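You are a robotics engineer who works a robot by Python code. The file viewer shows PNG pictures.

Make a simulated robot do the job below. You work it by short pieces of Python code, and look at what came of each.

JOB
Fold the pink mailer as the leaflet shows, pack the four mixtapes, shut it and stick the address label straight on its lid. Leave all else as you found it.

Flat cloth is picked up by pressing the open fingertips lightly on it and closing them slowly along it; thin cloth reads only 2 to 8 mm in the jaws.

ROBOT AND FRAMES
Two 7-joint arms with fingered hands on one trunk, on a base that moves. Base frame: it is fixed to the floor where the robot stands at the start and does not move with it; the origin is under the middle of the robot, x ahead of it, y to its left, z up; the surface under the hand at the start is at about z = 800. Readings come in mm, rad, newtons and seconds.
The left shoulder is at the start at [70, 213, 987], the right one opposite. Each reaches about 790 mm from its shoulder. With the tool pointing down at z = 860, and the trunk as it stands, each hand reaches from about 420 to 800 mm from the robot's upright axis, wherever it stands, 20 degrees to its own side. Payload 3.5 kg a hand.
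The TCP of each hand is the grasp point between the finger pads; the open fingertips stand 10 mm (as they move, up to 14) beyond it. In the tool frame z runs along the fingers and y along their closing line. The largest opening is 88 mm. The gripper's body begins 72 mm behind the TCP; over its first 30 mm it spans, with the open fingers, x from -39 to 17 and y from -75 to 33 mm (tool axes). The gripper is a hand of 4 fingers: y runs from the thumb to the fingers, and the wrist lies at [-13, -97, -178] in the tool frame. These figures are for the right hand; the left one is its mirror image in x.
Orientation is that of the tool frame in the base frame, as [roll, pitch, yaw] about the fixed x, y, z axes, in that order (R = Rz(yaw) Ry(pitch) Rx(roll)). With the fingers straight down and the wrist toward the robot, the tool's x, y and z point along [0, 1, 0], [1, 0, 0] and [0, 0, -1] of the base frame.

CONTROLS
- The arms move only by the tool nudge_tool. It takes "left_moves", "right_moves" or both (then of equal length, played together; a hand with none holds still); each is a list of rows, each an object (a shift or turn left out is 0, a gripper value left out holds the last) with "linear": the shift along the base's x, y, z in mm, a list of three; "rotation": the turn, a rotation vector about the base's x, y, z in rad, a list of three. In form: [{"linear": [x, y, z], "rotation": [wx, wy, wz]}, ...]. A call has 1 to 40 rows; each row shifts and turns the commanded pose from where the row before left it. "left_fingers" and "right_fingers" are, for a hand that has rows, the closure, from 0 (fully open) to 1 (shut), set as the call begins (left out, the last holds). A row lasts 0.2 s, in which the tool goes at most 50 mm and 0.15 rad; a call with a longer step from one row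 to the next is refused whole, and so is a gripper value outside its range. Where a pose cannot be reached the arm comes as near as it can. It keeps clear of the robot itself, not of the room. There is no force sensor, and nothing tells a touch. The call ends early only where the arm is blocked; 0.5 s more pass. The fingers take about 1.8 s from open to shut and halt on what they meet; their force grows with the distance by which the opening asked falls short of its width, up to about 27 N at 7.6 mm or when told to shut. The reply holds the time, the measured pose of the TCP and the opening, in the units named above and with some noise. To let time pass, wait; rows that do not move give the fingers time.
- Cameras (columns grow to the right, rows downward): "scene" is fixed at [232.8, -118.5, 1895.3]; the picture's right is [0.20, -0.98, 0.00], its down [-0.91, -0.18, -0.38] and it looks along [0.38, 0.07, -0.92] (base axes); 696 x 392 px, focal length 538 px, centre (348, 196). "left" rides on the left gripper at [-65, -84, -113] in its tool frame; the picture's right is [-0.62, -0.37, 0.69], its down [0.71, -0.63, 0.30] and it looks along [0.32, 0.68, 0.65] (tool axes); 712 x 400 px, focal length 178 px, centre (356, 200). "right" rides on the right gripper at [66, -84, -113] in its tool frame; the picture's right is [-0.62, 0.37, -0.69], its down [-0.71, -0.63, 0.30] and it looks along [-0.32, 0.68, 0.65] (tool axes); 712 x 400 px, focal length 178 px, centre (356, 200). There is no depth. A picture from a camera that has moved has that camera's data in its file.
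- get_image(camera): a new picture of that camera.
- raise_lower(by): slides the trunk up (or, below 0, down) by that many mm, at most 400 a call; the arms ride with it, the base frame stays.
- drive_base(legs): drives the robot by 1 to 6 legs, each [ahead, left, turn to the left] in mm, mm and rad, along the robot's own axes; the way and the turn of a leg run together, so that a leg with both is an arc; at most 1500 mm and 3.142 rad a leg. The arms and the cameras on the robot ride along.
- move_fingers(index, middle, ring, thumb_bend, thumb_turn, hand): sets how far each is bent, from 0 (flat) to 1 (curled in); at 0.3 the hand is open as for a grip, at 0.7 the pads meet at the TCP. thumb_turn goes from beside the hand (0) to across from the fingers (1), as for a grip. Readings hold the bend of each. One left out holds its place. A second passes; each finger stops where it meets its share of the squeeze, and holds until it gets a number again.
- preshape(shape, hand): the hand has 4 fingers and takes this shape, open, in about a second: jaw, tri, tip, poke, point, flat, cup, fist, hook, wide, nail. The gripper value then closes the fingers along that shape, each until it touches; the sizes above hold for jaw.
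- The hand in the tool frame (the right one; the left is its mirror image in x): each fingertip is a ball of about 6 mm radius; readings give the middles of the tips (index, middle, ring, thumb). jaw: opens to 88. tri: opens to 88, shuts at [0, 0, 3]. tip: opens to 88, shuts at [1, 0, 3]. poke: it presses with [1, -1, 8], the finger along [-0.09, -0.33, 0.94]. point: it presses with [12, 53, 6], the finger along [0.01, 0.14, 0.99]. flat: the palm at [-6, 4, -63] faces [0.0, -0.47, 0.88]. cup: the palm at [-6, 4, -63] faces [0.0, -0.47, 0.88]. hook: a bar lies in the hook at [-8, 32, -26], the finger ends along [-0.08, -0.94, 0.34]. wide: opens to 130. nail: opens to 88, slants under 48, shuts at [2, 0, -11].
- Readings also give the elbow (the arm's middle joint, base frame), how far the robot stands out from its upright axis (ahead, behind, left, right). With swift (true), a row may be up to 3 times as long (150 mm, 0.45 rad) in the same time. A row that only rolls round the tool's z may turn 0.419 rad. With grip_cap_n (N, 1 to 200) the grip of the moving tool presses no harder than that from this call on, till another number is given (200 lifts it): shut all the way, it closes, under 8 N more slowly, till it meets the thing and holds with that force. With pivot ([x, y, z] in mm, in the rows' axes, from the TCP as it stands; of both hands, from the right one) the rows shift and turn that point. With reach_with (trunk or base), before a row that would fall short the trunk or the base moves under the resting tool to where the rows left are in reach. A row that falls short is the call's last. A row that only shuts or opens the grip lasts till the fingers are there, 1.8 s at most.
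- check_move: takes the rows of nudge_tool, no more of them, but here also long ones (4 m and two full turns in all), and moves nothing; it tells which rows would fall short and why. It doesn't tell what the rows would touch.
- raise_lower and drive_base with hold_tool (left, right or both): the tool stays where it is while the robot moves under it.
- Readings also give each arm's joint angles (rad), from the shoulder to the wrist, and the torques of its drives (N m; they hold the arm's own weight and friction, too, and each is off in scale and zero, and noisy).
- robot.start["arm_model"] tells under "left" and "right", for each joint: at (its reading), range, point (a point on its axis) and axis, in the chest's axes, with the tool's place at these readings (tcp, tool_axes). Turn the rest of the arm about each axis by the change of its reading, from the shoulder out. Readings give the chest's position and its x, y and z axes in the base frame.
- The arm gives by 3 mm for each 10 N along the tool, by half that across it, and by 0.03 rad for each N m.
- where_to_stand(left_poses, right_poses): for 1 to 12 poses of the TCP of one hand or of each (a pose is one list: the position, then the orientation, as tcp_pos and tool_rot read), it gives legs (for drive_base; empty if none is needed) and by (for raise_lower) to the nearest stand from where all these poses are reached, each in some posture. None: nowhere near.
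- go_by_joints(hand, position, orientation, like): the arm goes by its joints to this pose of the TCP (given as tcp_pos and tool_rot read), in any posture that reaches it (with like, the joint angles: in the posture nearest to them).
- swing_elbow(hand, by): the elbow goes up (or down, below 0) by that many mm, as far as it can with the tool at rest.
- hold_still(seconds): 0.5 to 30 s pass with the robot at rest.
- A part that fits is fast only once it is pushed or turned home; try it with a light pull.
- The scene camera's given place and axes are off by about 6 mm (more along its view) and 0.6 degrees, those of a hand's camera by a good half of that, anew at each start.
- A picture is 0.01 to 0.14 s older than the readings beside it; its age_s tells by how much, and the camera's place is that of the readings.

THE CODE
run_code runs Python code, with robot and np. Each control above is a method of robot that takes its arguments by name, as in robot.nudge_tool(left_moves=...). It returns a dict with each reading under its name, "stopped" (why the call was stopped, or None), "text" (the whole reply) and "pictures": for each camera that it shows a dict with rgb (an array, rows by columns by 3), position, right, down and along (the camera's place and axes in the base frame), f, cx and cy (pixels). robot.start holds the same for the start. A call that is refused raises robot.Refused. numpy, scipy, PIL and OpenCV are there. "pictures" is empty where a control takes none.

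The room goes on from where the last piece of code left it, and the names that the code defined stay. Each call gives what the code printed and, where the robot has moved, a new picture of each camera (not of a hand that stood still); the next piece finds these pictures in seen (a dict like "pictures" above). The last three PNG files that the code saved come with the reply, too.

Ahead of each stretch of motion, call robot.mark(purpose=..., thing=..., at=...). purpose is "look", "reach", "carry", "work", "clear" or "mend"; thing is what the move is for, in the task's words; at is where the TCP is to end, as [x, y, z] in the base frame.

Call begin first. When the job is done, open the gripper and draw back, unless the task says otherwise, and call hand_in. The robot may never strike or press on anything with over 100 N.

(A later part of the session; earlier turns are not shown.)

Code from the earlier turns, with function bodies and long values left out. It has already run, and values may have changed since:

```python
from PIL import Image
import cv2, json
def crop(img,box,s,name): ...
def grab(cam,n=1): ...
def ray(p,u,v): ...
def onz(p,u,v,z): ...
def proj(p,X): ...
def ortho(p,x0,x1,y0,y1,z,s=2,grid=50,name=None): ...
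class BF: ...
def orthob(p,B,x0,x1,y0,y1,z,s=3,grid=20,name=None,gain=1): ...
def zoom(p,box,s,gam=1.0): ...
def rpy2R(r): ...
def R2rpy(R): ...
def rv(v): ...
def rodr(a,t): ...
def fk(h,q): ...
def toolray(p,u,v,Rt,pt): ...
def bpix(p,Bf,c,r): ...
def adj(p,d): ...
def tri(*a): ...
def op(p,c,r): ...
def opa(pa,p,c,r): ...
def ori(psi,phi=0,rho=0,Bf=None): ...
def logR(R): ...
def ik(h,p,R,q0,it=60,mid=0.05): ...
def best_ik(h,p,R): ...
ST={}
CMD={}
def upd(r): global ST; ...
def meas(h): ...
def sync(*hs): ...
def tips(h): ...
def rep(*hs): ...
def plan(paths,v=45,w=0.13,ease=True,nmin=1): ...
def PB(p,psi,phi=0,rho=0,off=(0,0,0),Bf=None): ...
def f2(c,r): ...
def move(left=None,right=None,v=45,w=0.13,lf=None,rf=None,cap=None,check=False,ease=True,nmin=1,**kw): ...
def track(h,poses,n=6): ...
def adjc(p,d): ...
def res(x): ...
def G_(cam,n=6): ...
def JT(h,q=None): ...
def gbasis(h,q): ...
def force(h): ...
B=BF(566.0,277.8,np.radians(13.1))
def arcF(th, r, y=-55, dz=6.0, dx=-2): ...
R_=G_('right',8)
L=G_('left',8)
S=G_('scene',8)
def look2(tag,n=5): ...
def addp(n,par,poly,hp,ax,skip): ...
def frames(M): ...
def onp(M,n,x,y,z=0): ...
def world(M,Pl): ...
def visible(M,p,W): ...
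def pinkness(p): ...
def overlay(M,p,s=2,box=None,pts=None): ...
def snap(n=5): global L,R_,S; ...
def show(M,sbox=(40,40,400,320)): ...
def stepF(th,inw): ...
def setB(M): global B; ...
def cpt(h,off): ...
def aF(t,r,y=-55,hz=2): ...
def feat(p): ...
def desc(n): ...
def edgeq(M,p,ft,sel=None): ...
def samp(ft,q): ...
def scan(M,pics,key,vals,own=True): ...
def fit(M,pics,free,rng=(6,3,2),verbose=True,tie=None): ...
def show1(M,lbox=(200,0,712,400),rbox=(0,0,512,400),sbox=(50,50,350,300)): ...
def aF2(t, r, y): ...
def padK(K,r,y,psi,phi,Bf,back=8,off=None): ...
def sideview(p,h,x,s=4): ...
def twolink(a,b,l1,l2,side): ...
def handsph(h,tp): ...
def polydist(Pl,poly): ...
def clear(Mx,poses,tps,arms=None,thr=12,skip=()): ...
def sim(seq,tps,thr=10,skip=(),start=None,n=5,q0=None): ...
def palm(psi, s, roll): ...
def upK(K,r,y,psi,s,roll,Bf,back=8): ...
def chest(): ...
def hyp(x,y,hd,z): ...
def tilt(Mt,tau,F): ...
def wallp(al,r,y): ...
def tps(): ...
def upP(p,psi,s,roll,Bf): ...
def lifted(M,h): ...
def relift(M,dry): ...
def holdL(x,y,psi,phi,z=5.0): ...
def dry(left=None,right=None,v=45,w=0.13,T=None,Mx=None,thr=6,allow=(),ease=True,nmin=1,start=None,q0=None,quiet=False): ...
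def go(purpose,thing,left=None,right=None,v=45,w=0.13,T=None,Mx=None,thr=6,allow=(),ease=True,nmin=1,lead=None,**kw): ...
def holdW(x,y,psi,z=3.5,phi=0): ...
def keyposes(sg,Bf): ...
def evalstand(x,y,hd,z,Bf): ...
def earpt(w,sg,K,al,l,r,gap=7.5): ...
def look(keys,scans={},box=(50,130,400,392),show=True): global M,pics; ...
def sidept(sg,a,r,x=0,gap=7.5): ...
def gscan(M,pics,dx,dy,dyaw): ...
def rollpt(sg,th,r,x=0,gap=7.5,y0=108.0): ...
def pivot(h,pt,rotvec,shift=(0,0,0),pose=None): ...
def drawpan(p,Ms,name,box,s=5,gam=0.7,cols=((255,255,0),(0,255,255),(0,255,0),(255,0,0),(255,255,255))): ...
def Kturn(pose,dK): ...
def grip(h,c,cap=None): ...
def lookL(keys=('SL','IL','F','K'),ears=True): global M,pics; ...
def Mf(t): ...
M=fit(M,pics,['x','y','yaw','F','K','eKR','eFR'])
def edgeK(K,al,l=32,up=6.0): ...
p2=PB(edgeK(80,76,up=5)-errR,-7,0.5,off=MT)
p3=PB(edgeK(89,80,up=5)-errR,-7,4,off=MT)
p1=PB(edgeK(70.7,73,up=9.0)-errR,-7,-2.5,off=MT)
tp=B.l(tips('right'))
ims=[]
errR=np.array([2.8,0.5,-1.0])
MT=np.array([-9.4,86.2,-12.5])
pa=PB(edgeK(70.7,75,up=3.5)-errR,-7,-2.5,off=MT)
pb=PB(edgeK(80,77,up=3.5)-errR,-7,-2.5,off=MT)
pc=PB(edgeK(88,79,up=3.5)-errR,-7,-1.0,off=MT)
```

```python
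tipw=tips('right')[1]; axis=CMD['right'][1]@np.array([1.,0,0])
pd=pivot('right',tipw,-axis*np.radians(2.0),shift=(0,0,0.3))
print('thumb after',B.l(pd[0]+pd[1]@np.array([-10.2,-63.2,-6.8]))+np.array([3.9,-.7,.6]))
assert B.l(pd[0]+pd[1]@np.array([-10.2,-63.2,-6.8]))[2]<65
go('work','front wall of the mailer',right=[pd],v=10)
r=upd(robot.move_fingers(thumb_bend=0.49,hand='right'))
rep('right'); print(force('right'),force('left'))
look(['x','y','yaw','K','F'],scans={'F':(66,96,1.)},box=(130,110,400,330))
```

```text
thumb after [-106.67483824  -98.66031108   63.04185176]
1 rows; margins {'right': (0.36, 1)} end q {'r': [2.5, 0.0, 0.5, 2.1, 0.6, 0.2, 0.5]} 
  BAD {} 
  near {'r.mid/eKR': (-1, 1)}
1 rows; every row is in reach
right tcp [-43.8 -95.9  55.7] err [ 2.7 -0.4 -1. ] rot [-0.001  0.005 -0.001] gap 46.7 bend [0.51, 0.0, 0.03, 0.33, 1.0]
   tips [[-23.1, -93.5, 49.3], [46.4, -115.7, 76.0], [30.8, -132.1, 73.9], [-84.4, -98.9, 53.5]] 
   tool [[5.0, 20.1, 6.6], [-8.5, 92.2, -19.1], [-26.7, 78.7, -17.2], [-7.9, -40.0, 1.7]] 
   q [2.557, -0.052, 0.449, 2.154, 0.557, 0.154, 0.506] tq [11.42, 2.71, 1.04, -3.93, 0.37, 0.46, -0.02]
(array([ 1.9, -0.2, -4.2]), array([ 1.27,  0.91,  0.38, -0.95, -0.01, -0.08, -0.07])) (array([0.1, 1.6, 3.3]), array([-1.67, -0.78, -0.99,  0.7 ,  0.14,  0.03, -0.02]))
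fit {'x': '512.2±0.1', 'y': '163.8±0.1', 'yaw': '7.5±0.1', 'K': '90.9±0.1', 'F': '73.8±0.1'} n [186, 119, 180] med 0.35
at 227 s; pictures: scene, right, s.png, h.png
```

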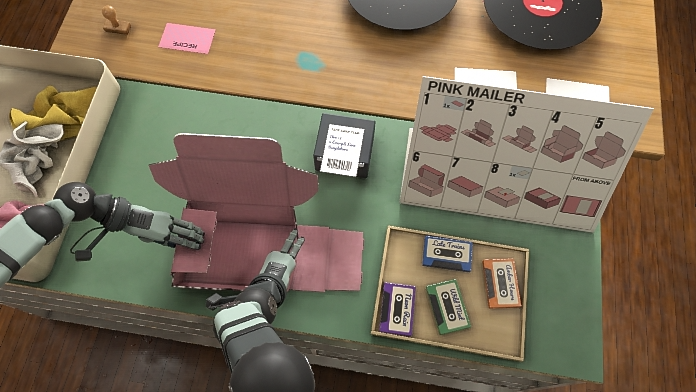

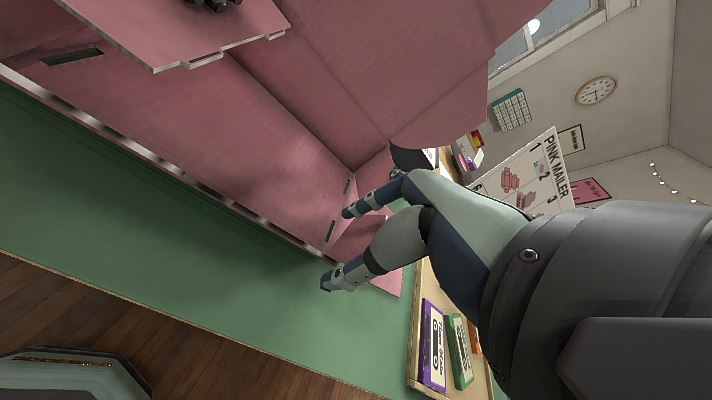

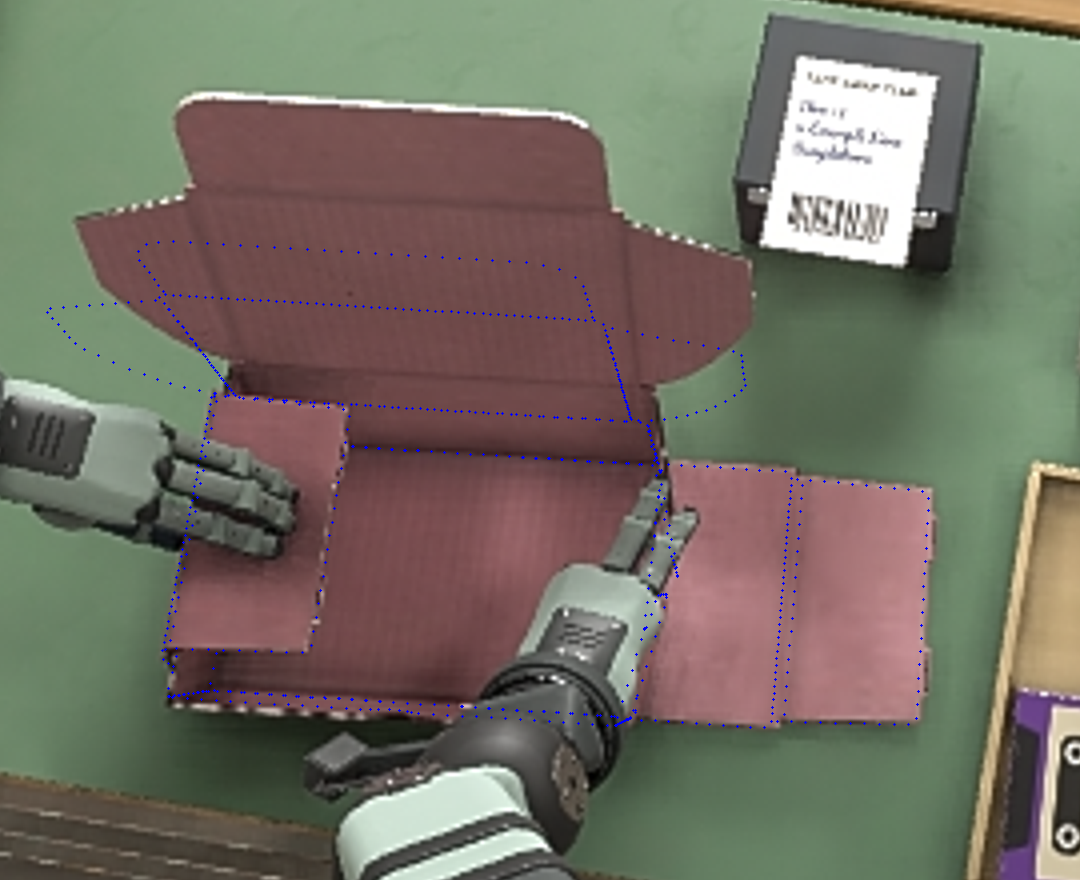

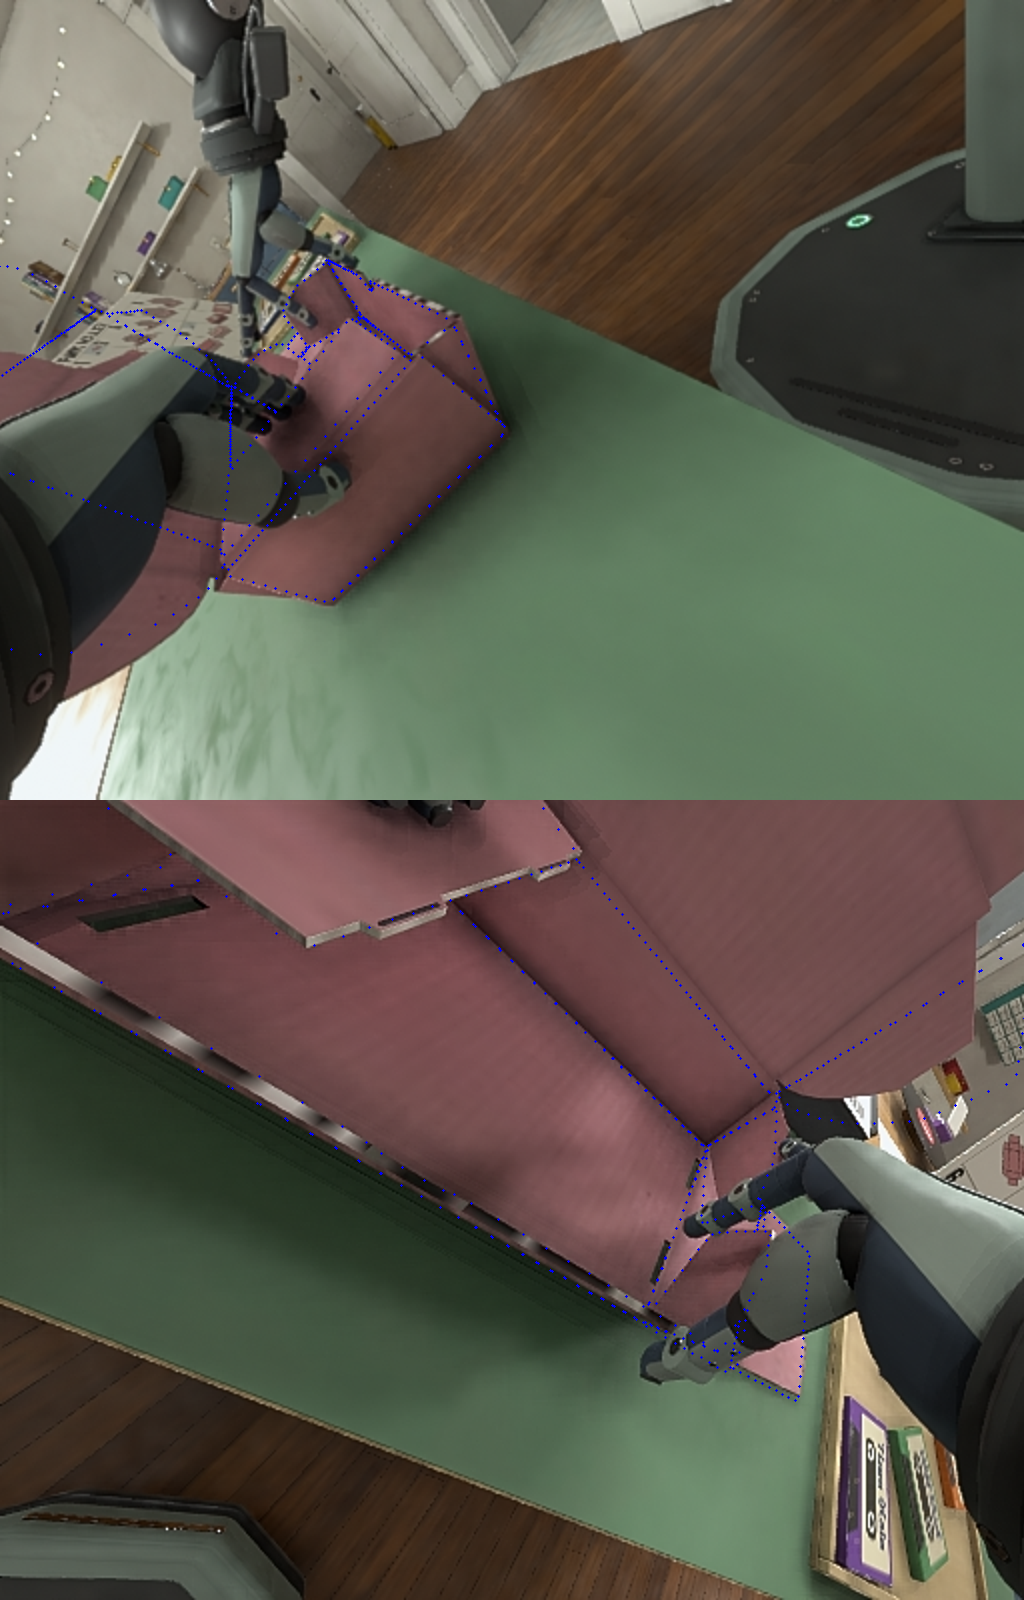

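```python
M['K']=72
look(['x','y','yaw','K','F','eKR','eFR'],scans={'K':(62,92,1.),'F':(62,90,1.)},box=(130,110,400,330))
lookL(('SL','IL'))
def zt(h='right',k=1,w=1,sg=1):
    ims=[]; e_={(1,1):'eKR',(1,-1):'eKL',(-1,1):'eFR',(-1,-1):'eFL'}[(w,sg)]
    for p in (S,L,R_):
        u=proj(p,np.array([tips(h)[k]]))[0]; hh=30 if p is S else 50
        bx=(int(u[0]-hh),int(u[1]-hh),int(u[0]+hh),int(u[1]+hh))
        a=np.array(Image.fromarray(p['rgb'].astype(np.uint8)).crop(bx).resize((600,600),Image.LANCZOS)); kk=600/(2*hh)
        E=proj(p,B.w(np.array([earpt(w,sg,M['K' if w>0 else 'F'],M[e_],l,r,0) for l,r in ((0,66.3),(13,65.4),(26,64.4),(39,63.5),(52,57),(65,50))])))
        for e in E: cv2.circle(a,(int((e[0]+.5-bx[0])*kk),int((e[1]+.5-bx[1])*kk)),3,(0,0,255),-1)
        for e in proj(p,tips(h)): cv2.circle(a,(int((e[0]+.5-bx[0])*kk),int((e[1]+.5-bx[1])*kk)),3,(255,255,0),-1)
        ims.append(a)
    Image.fromarray(np.hstack(ims)).save('z.png')
r=upd(robot.get_image(camera='right')) if False else None
zt(); rep()
print([earpt(1,1,M['K'],M['eKR'],l,r,0).round(1).tolist() for l,r in ((0,66.3),(26,64.4),(39,63.5),(52,57),(65,50))])
print(robot.get_image(camera='right')['text'])
```

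```text
fit {'x': '512.5±0.1', 'y': '163.5±0.1', 'yaw': '7.7±0.0', 'K': '74.4±0.1', 'F': '71.2±0.1', 'eKR': '73.8±0.7', 'eFR': '79.3±0.5'} n [307, 221, 271] med 0.34
fit {'SL': '88.2±0.1', 'IL': '44.9±0.3'} n [309, 216, 277] med 0.30
TL 47.18618159005785
left tcp [ -7.8 114.7  71.6] err [ 0.1 -1.5 -1.2] rot [-0.004  0.003 -0.002] gap 40.5 bend [0.32, 0.3, 0.3, 0.68, 1.0]
   tips [[-15.0, 68.7, 82.8], [-1.6, 65.1, 82.1], [10.9, 65.7, 86.6], [-9.1, 121.2, 67.7]] 
   tool [[-3.6, 47.6, 3.0], [10.1, 49.9, 4.4], [22.5, 49.7, -0.4], [-1.8, -7.3, 1.8]] 
   q [1.922, 0.517, 0.833, 1.295, 0.017, -0.991, -1.719] tq [13.34, -2.1, 3.29, -1.46, -0.69, -0.13, 0.04]
right tcp [-57.5 -92.5  55.7] err [ 2.7 -0.6 -1. ] rot [-0.001  0.005 -0.001] gap 46.7 bend [0.51, 0.0, 0.03, 0.33, 1.0]
   tips [[-36.7, -91.5, 49.3], [31.2, -118.3, 76.0], [14.5, -133.6, 73.9], [-98.2, -92.7, 53.5]] 
   tool [[5.0, 20.1, 6.6], [-8.5, 92.2, -19.1], [-26.7, 78.7, -17.2], [-7.9, -40.0, 1.7]] 
   q [2.557, -0.052, 0.449, 2.154, 0.557, 0.154, 0.506] tq [11.42, 2.71, 1.04, -3.93, 0.37, 0.46, -0.02]
[[86.4, -108.8, 64.8], [61.8, -116.1, 69.7], [49.5, -119.7, 72.2], [35.8, -123.3, 69.3], [21.9, -126.9, 66.0]]
taken
at 227 s; pictures: s.png, h.png, z.png
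```

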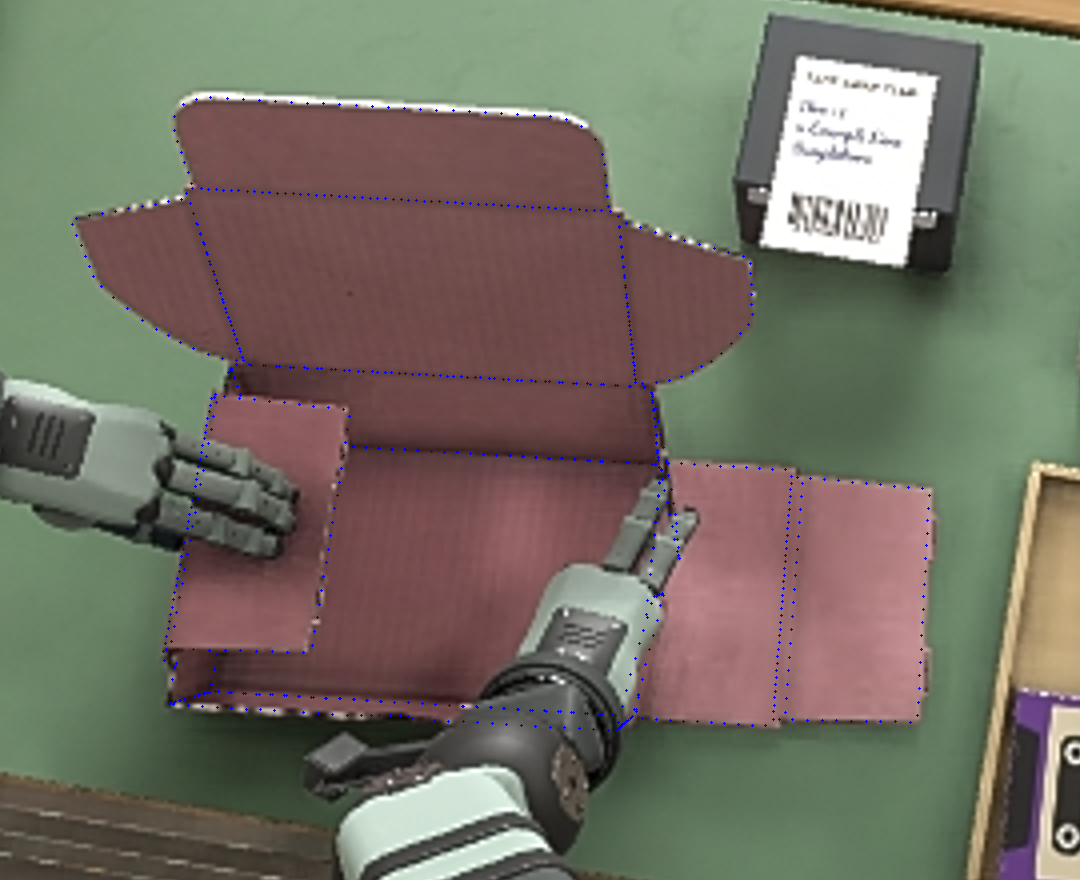

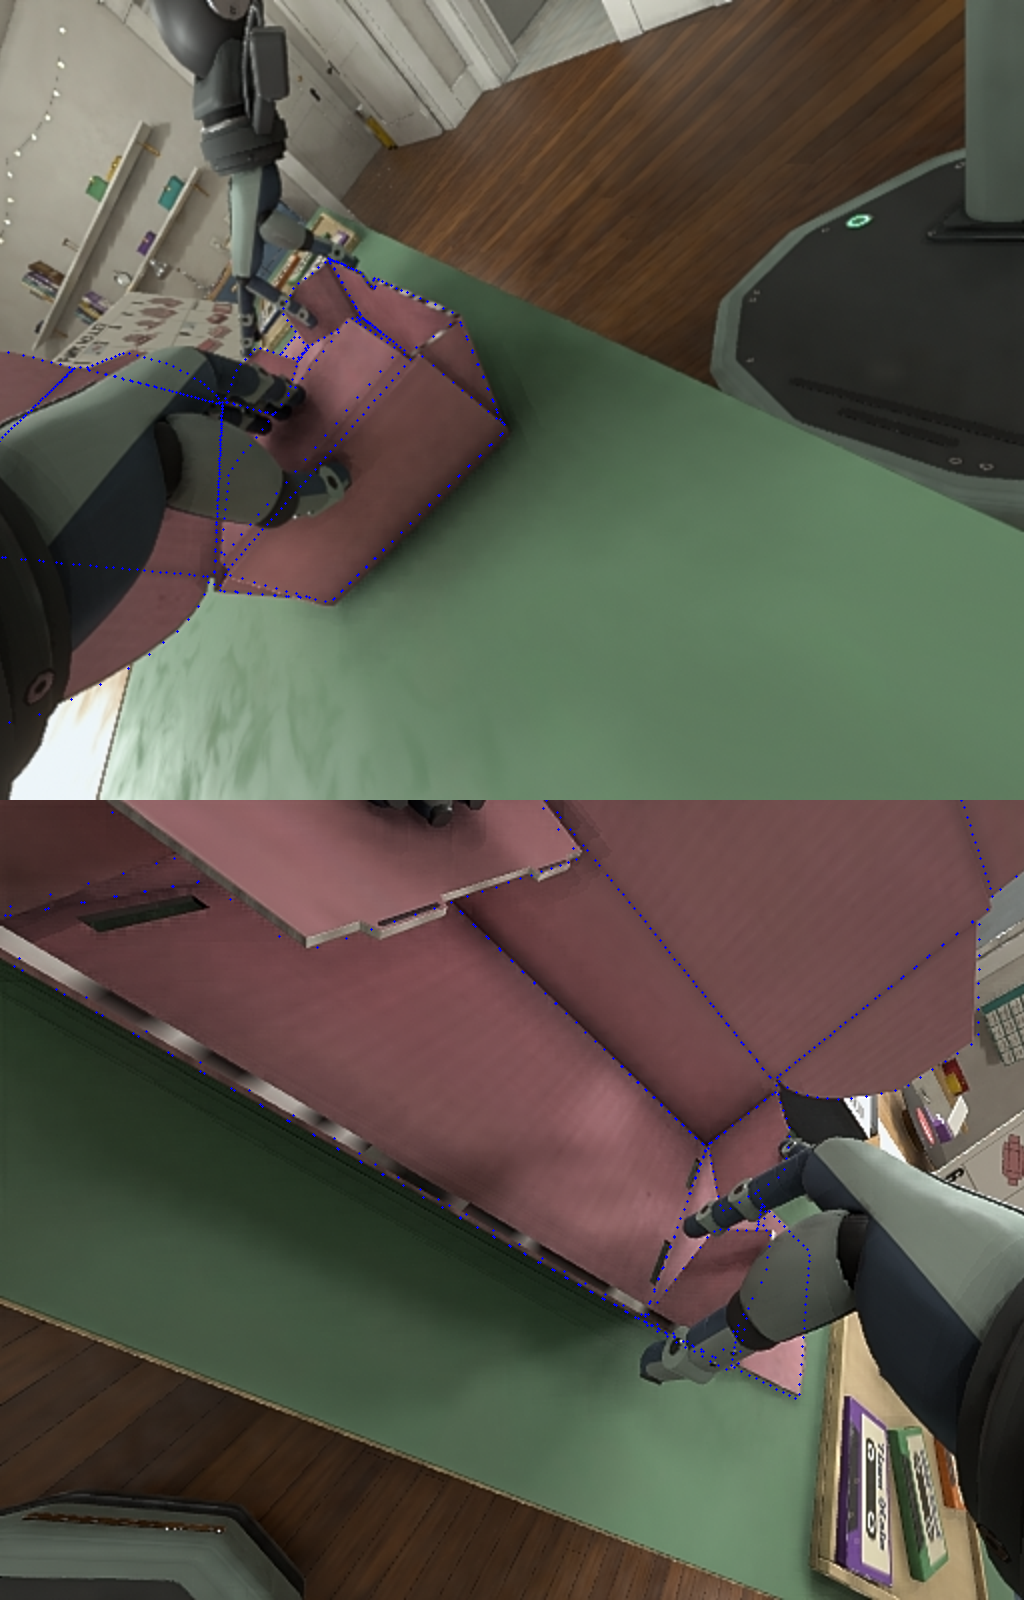

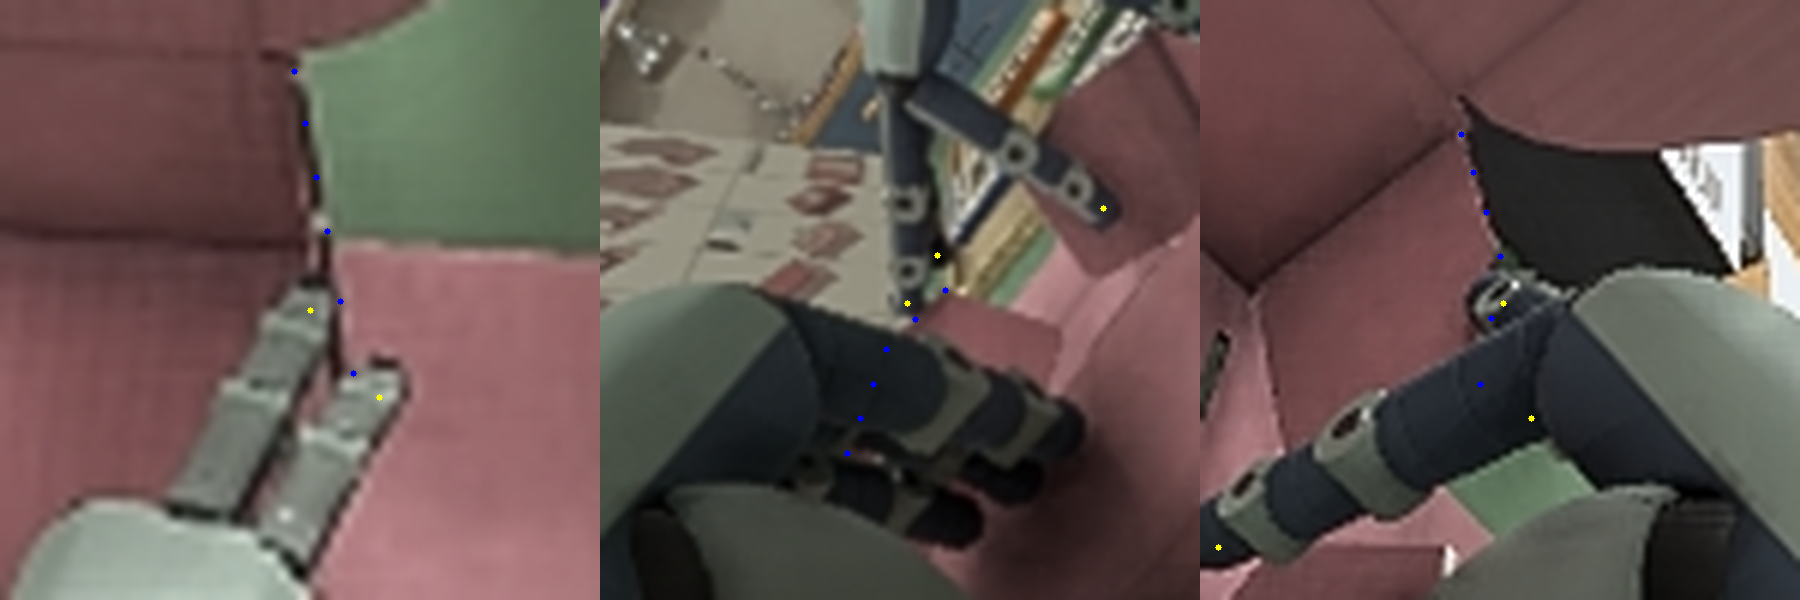

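```python
r=robot.check_move(right_moves=[{'linear':[0,0,0]}]); print(r['text'][:300]); print([k for k in r.keys()])
print({k:r[k] for k in r if 'bend' in k or 'tips' in k})
import linecache
src=[''.join(v[2]) for k,v in linecache.cache.items() if isinstance(v,tuple) and len(v)>2 and 'move_fingers' in ''.join(v[2]) and len(''.join(v[2]))<6000]
for s in src[-6:]:
    print([l for l in s.split('\n') if 'move_fingers' in l])
```

```text
every row is in reach
right fingertips at the last pose, as now bent (base frame): [[488.0, 68.0, 849.0], [559.0, 50.0, 876.0], [545.0, 33.0, 874.0], [427.0, 59.0, 853.0]]
['stopped', 'text', 'every row is in reach', 'right fingertips at the last pose, as now bent (base frame)', 'pictures']
{'right fingertips at the last pose, as now bent (base frame)': [[488.0, 68.0, 849.0], [559.0, 50.0, 876.0], [545.0, 33.0, 874.0], [427.0, 59.0, 853.0]]}
["upd(robot.move_fingers(index=0.1,middle=0.12,ring=0.12,hand='right'))"]
["upd(robot.move_fingers(thumb_bend=0.35,hand='left')); rep('left')"]
["upd(robot.move_fingers(index=0.3,middle=0.3,ring=0.3,thumb_bend=0.68,hand='left'))"]
["upd(robot.move_fingers(index=0.03,middle=0.03,ring=0.03,thumb_bend=0.0,hand='right')); rep('right')"]
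["r=upd(robot.move_fingers(thumb_bend=0.49,hand='right'))"]
["src=[''.join(v[2]) for k,v in linecache.cache.items() if isinstance(v,tuple) and len(v)>2 and 'move_fingers' in ''.join(v[2]) and len(''.join(v[2]))<6000]", "    print([l for l in s.split('\\n') if 'move_fingers' in l])"]
at 227 s; pictures: scene
```

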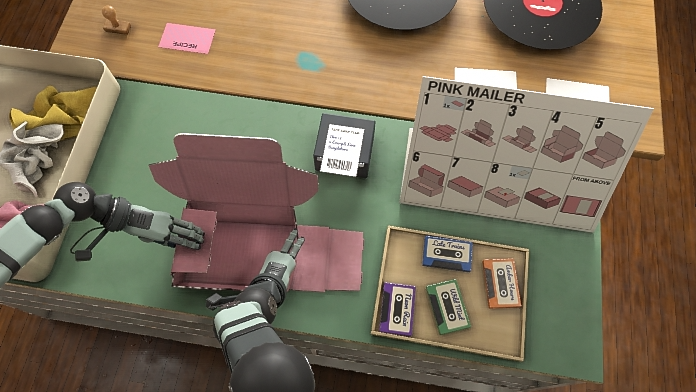

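```python
robot.mark(purpose='mend',thing='back wall of the mailer',at=[round(float(a),1) for a in CMD['right'][0]])
r=upd(robot.move_fingers(thumb_bend=0.08,hand='right')); rep('right')
MT=np.array(ST['right_fingertips'][1]); errR=np.array([2.9,-0.5,-1.0])
look(['x','y','yaw','K','F','eKR'],show=False); zt()
print(edgeK(M['K'],M['eKR'],l=36,up=6))
```

```text
right tcp [-57.2 -93.5  54.3] err [ 3.  -1.5 -2.4] rot [-0.001  0.003 -0.001] gap 84.3 bend [0.4, 0.03, 0.03, 0.12, 1.0]
   tips [[-19.5, -94.5, 49.6], [25.7, -115.4, 68.6], [14.8, -134.5, 72.7], [-119.8, -90.6, 57.5]] 
   tool [[6.1, 37.1, 5.2], [-5.8, 85.7, -13.0], [-26.7, 78.7, -17.2], [-9.1, -61.9, -4.1]] 
   q [2.553, -0.052, 0.447, 2.154, 0.557, 0.159, 0.506] tq [10.38, 2.63, 0.58, -3.67, 0.35, 0.3, -0.07]
fit {'x': '514.2±0.1', 'y': '162.6±0.1', 'yaw': '8.5±0.0', 'K': '75.9±0.0', 'F': '70.3±0.1', 'eKR': '71.6±0.7'} n [315, 209, 272] med 0.44
[  52.42274761 -120.17319199   76.95003168]
at 229 s; pictures: scene, right, z.png
```

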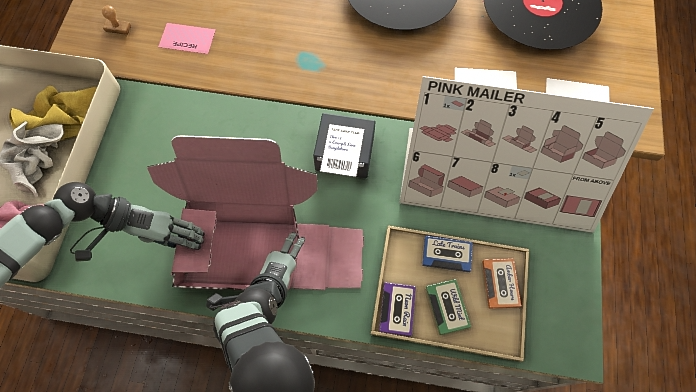

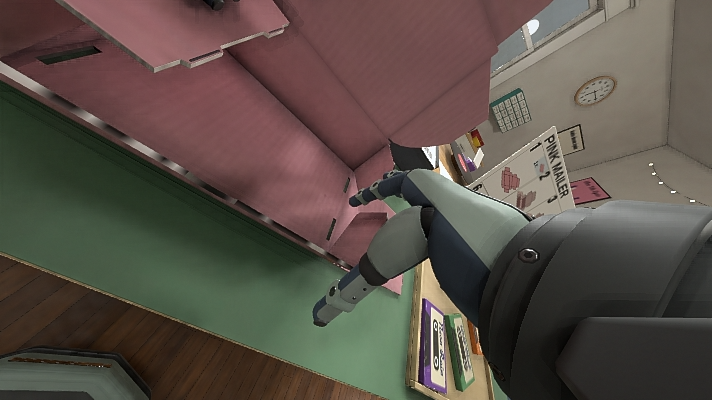

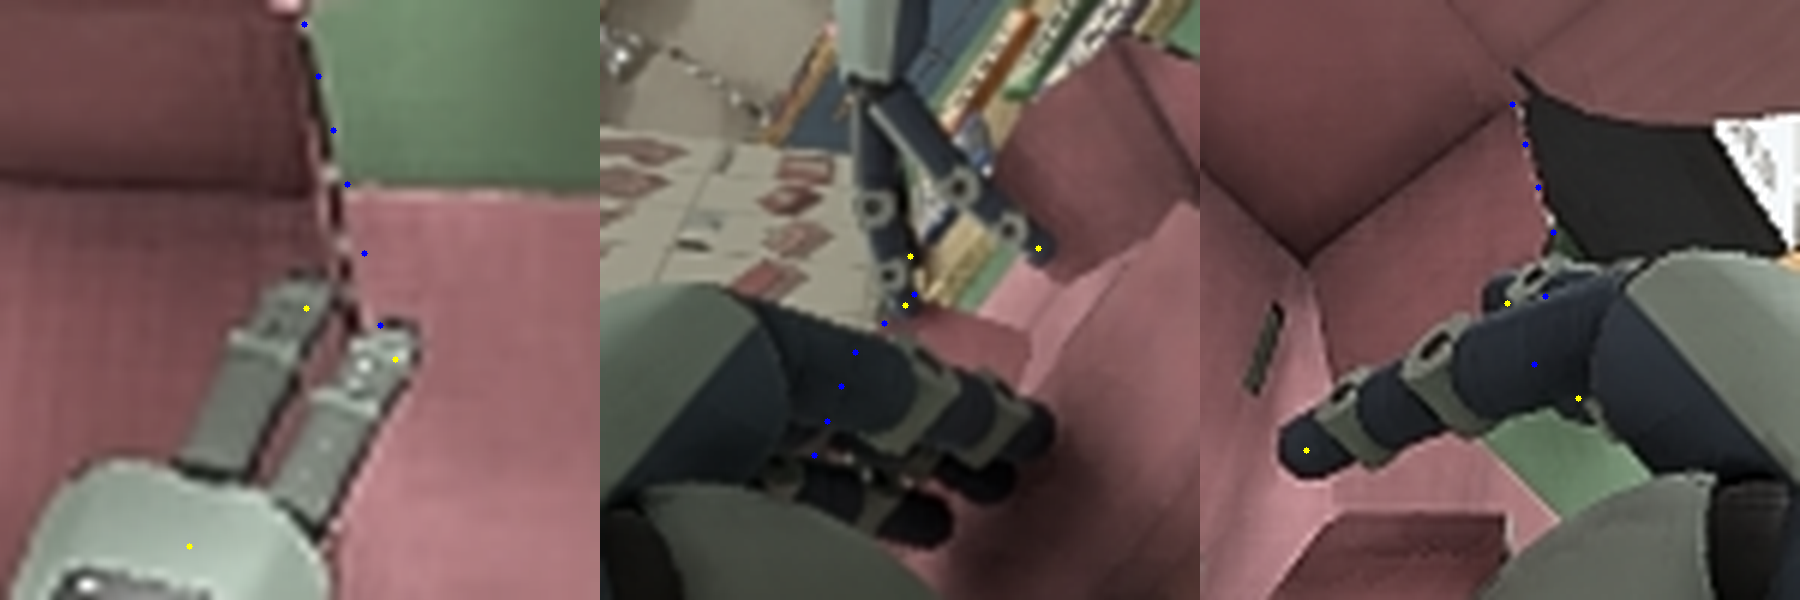

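```python
MT=np.array([-8.5,86.0,-12.6]); errR=np.array([2.5,-0.8,-1.0])
def edge2(K,al,l,up=6.0):
    r=66.3-2.8*l/39 if l<=39 else 63.5-(l-39)*13.5/26
    return earpt(1,1,K,al,l,r,gap=0)+np.array([0,0,up])
e=edge2(75,75,44,9); print(e)
pa=PB(np.array([27,-116,80])-errR,-11,3.0,off=MT)
pb=PB(e-errR,-9,3.5,off=MT)
go('reach','back-right ear of the mailer',right=[pa,pb],v=12)
rep('right'); print(force('right'))
look(['x','y','yaw','K','F','eKR'],show=False); zt()
print(B.l(tips('right')).round(1), edge2(M['K'],M['eKR'],44,0))
```

```text
[  43.21051642 -120.18803798   79.82859792]
3 rows; margins {'right': (0.36, 1)} end q {'r': [2.5, 0.1, 0.6, 2.1, 0.7, 0.2, 0.3]} 
  BAD {} 
  near {'r.thumb/F': (3, 3)}
3 rows; every row is in reach
right tcp [-40.8 -97.3  63.2] err [1.2 0.4 0.2] rot [-0.003  0.006 -0.002] gap 98.6 bend [0.29, 0.03, 0.03, 0.12, 1.0]
   tips [[9.6, -97.9, 64.3], [42.1, -119.5, 80.1], [31.7, -135.8, 84.9], [-104.5, -98.3, 66.2]] 
   tool [[7.3, 49.8, 1.6], [-8.9, 86.1, -12.1], [-26.7, 78.7, -17.2], [-11.1, -62.5, -6.4]] 
   q [2.552, -0.019, 0.407, 2.124, 0.52, 0.194, 0.405] tq [11.69, 1.2, 1.34, -3.68, 0.48, 0.3, 0.0]
(array([ 3.4,  0.2, -4.5]), array([ 1.25, -0.19,  0.61, -0.52,  0.16, -0.3 , -0.05]))
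fit {'x': '515.4±0.1', 'y': '163.5±0.1', 'yaw': '8.8±0.0', 'K': '75.7±0.1', 'F': '70.0±0.2', 'eKR': '73.9±0.5'} n [272, 203, 265] med 0.43
[[   7.8  -98.6   64.3]
 [  40.2 -120.3   80.1]
 [  29.7 -136.6   84.9]
 [-106.3  -98.5   66.2]] [  42.53879796 -120.99866917   70.44412816]
at 231 s; pictures: scene, right, z.png
```

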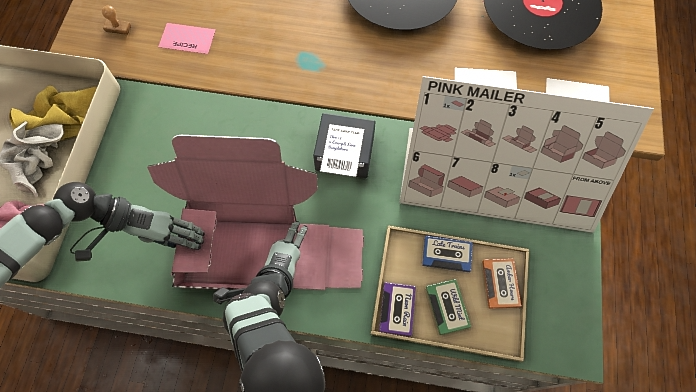

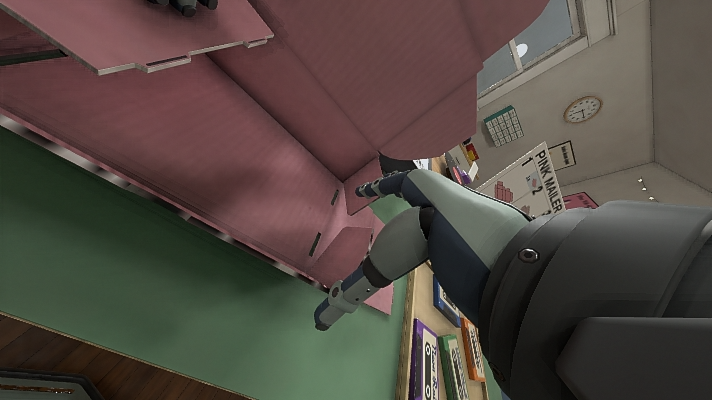

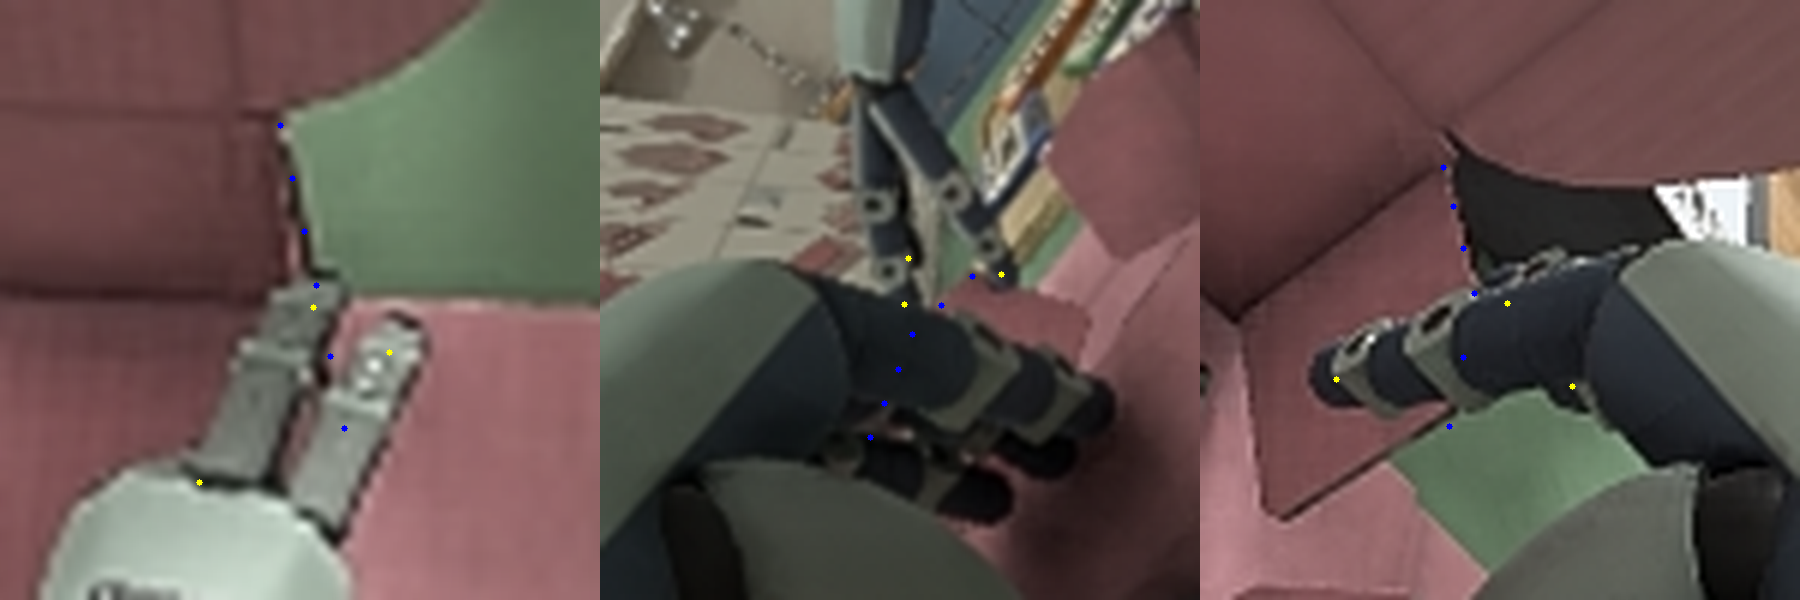

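```python
errR=np.array([2.0,0.3,-0.3])
pb=PB(np.array([42.5,-121.6,75.5])-errR,-10,4.5,off=MT)
go('work','front and back walls of the mailer',right=[pb],v=12,cap=6)
rep('right'); print(force('right'))
r=upd(robot.move_fingers(index=0.3,middle=0.15,ring=0.04,thumb_bend=0.39,hand='right')); rep('right'); print(force('right'))
look(['x','y','yaw','K','F'],scans={'K':(66,96,1.),'F':(66,96,1.)},box=(130,110,400,330)); zt()
```

```text
1 rows; margins {'right': (0.4, 1)} end q {'r': [2.5, 0.0, 0.5, 2.1, 0.6, 0.2, 0.4]} 
  BAD {} 
  near {'r.mid/eKR': (-3, 1)}
1 rows; every row is in reach
right tcp [-40.1 -98.2  57.3] err [1.4 0.6 0.8] rot [0.001 0.009 0.001] gap 97.1 bend [0.31, 0.02, 0.03, 0.09, 1.0]
   tips [[8.0, -99.6, 57.7], [42.9, -122.0, 76.8], [31.4, -137.9, 80.0], [-104.2, -96.9, 59.1]] 
   tool [[7.0, 47.5, 2.9], [-9.1, 87.0, -13.5], [-26.7, 78.7, -17.2], [-9.8, -63.1, -6.2]] 
   q [2.532, -0.035, 0.407, 2.121, 0.529, 0.223, 0.431] tq [10.33, 2.11, 0.48, -3.8, 0.37, 0.51, -0.06]
(array([-1. ,  0.2,  1. ]), array([-0.26,  0.59, -0.21, -0.71,  0.03, -0.1 , -0.11]))
right tcp [-39.8 -98.8  57.6] err [1.7 0.  1.1] rot [0.    0.006 0.004] gap 89.1 bend [0.34, 0.05, 0.04, 0.25, 1.0]
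   tips [[6.5, -101.6, 58.2], [40.6, -121.5, 74.3], [31.1, -138.3, 78.9], [-96.9, -98.5, 56.2]] 
   tool [[5.1, 46.0, 2.7], [-8.7, 84.1, -10.6], [-26.9, 77.9, -15.7], [-9.4, -56.3, -2.7]] 
   q [2.532, -0.033, 0.405, 2.122, 0.529, 0.227, 0.429] tq [10.41, 1.71, 1.09, -3.46, 0.15, 0.35, 0.04]
(array([ 0.8, -0.6,  0. ]), array([-0.19,  0.22,  0.4 , -0.37, -0.19, -0.26, -0.01]))
fit {'x': '516.2±0.1', 'y': '163.5±0.1', 'yaw': '10.1±0.0', 'K': '75.8±0.0', 'F': '72.0±0.1'} n [278, 203, 229] med 0.46
at 233 s; pictures: scene, right, s.png, h.png, z.png
```

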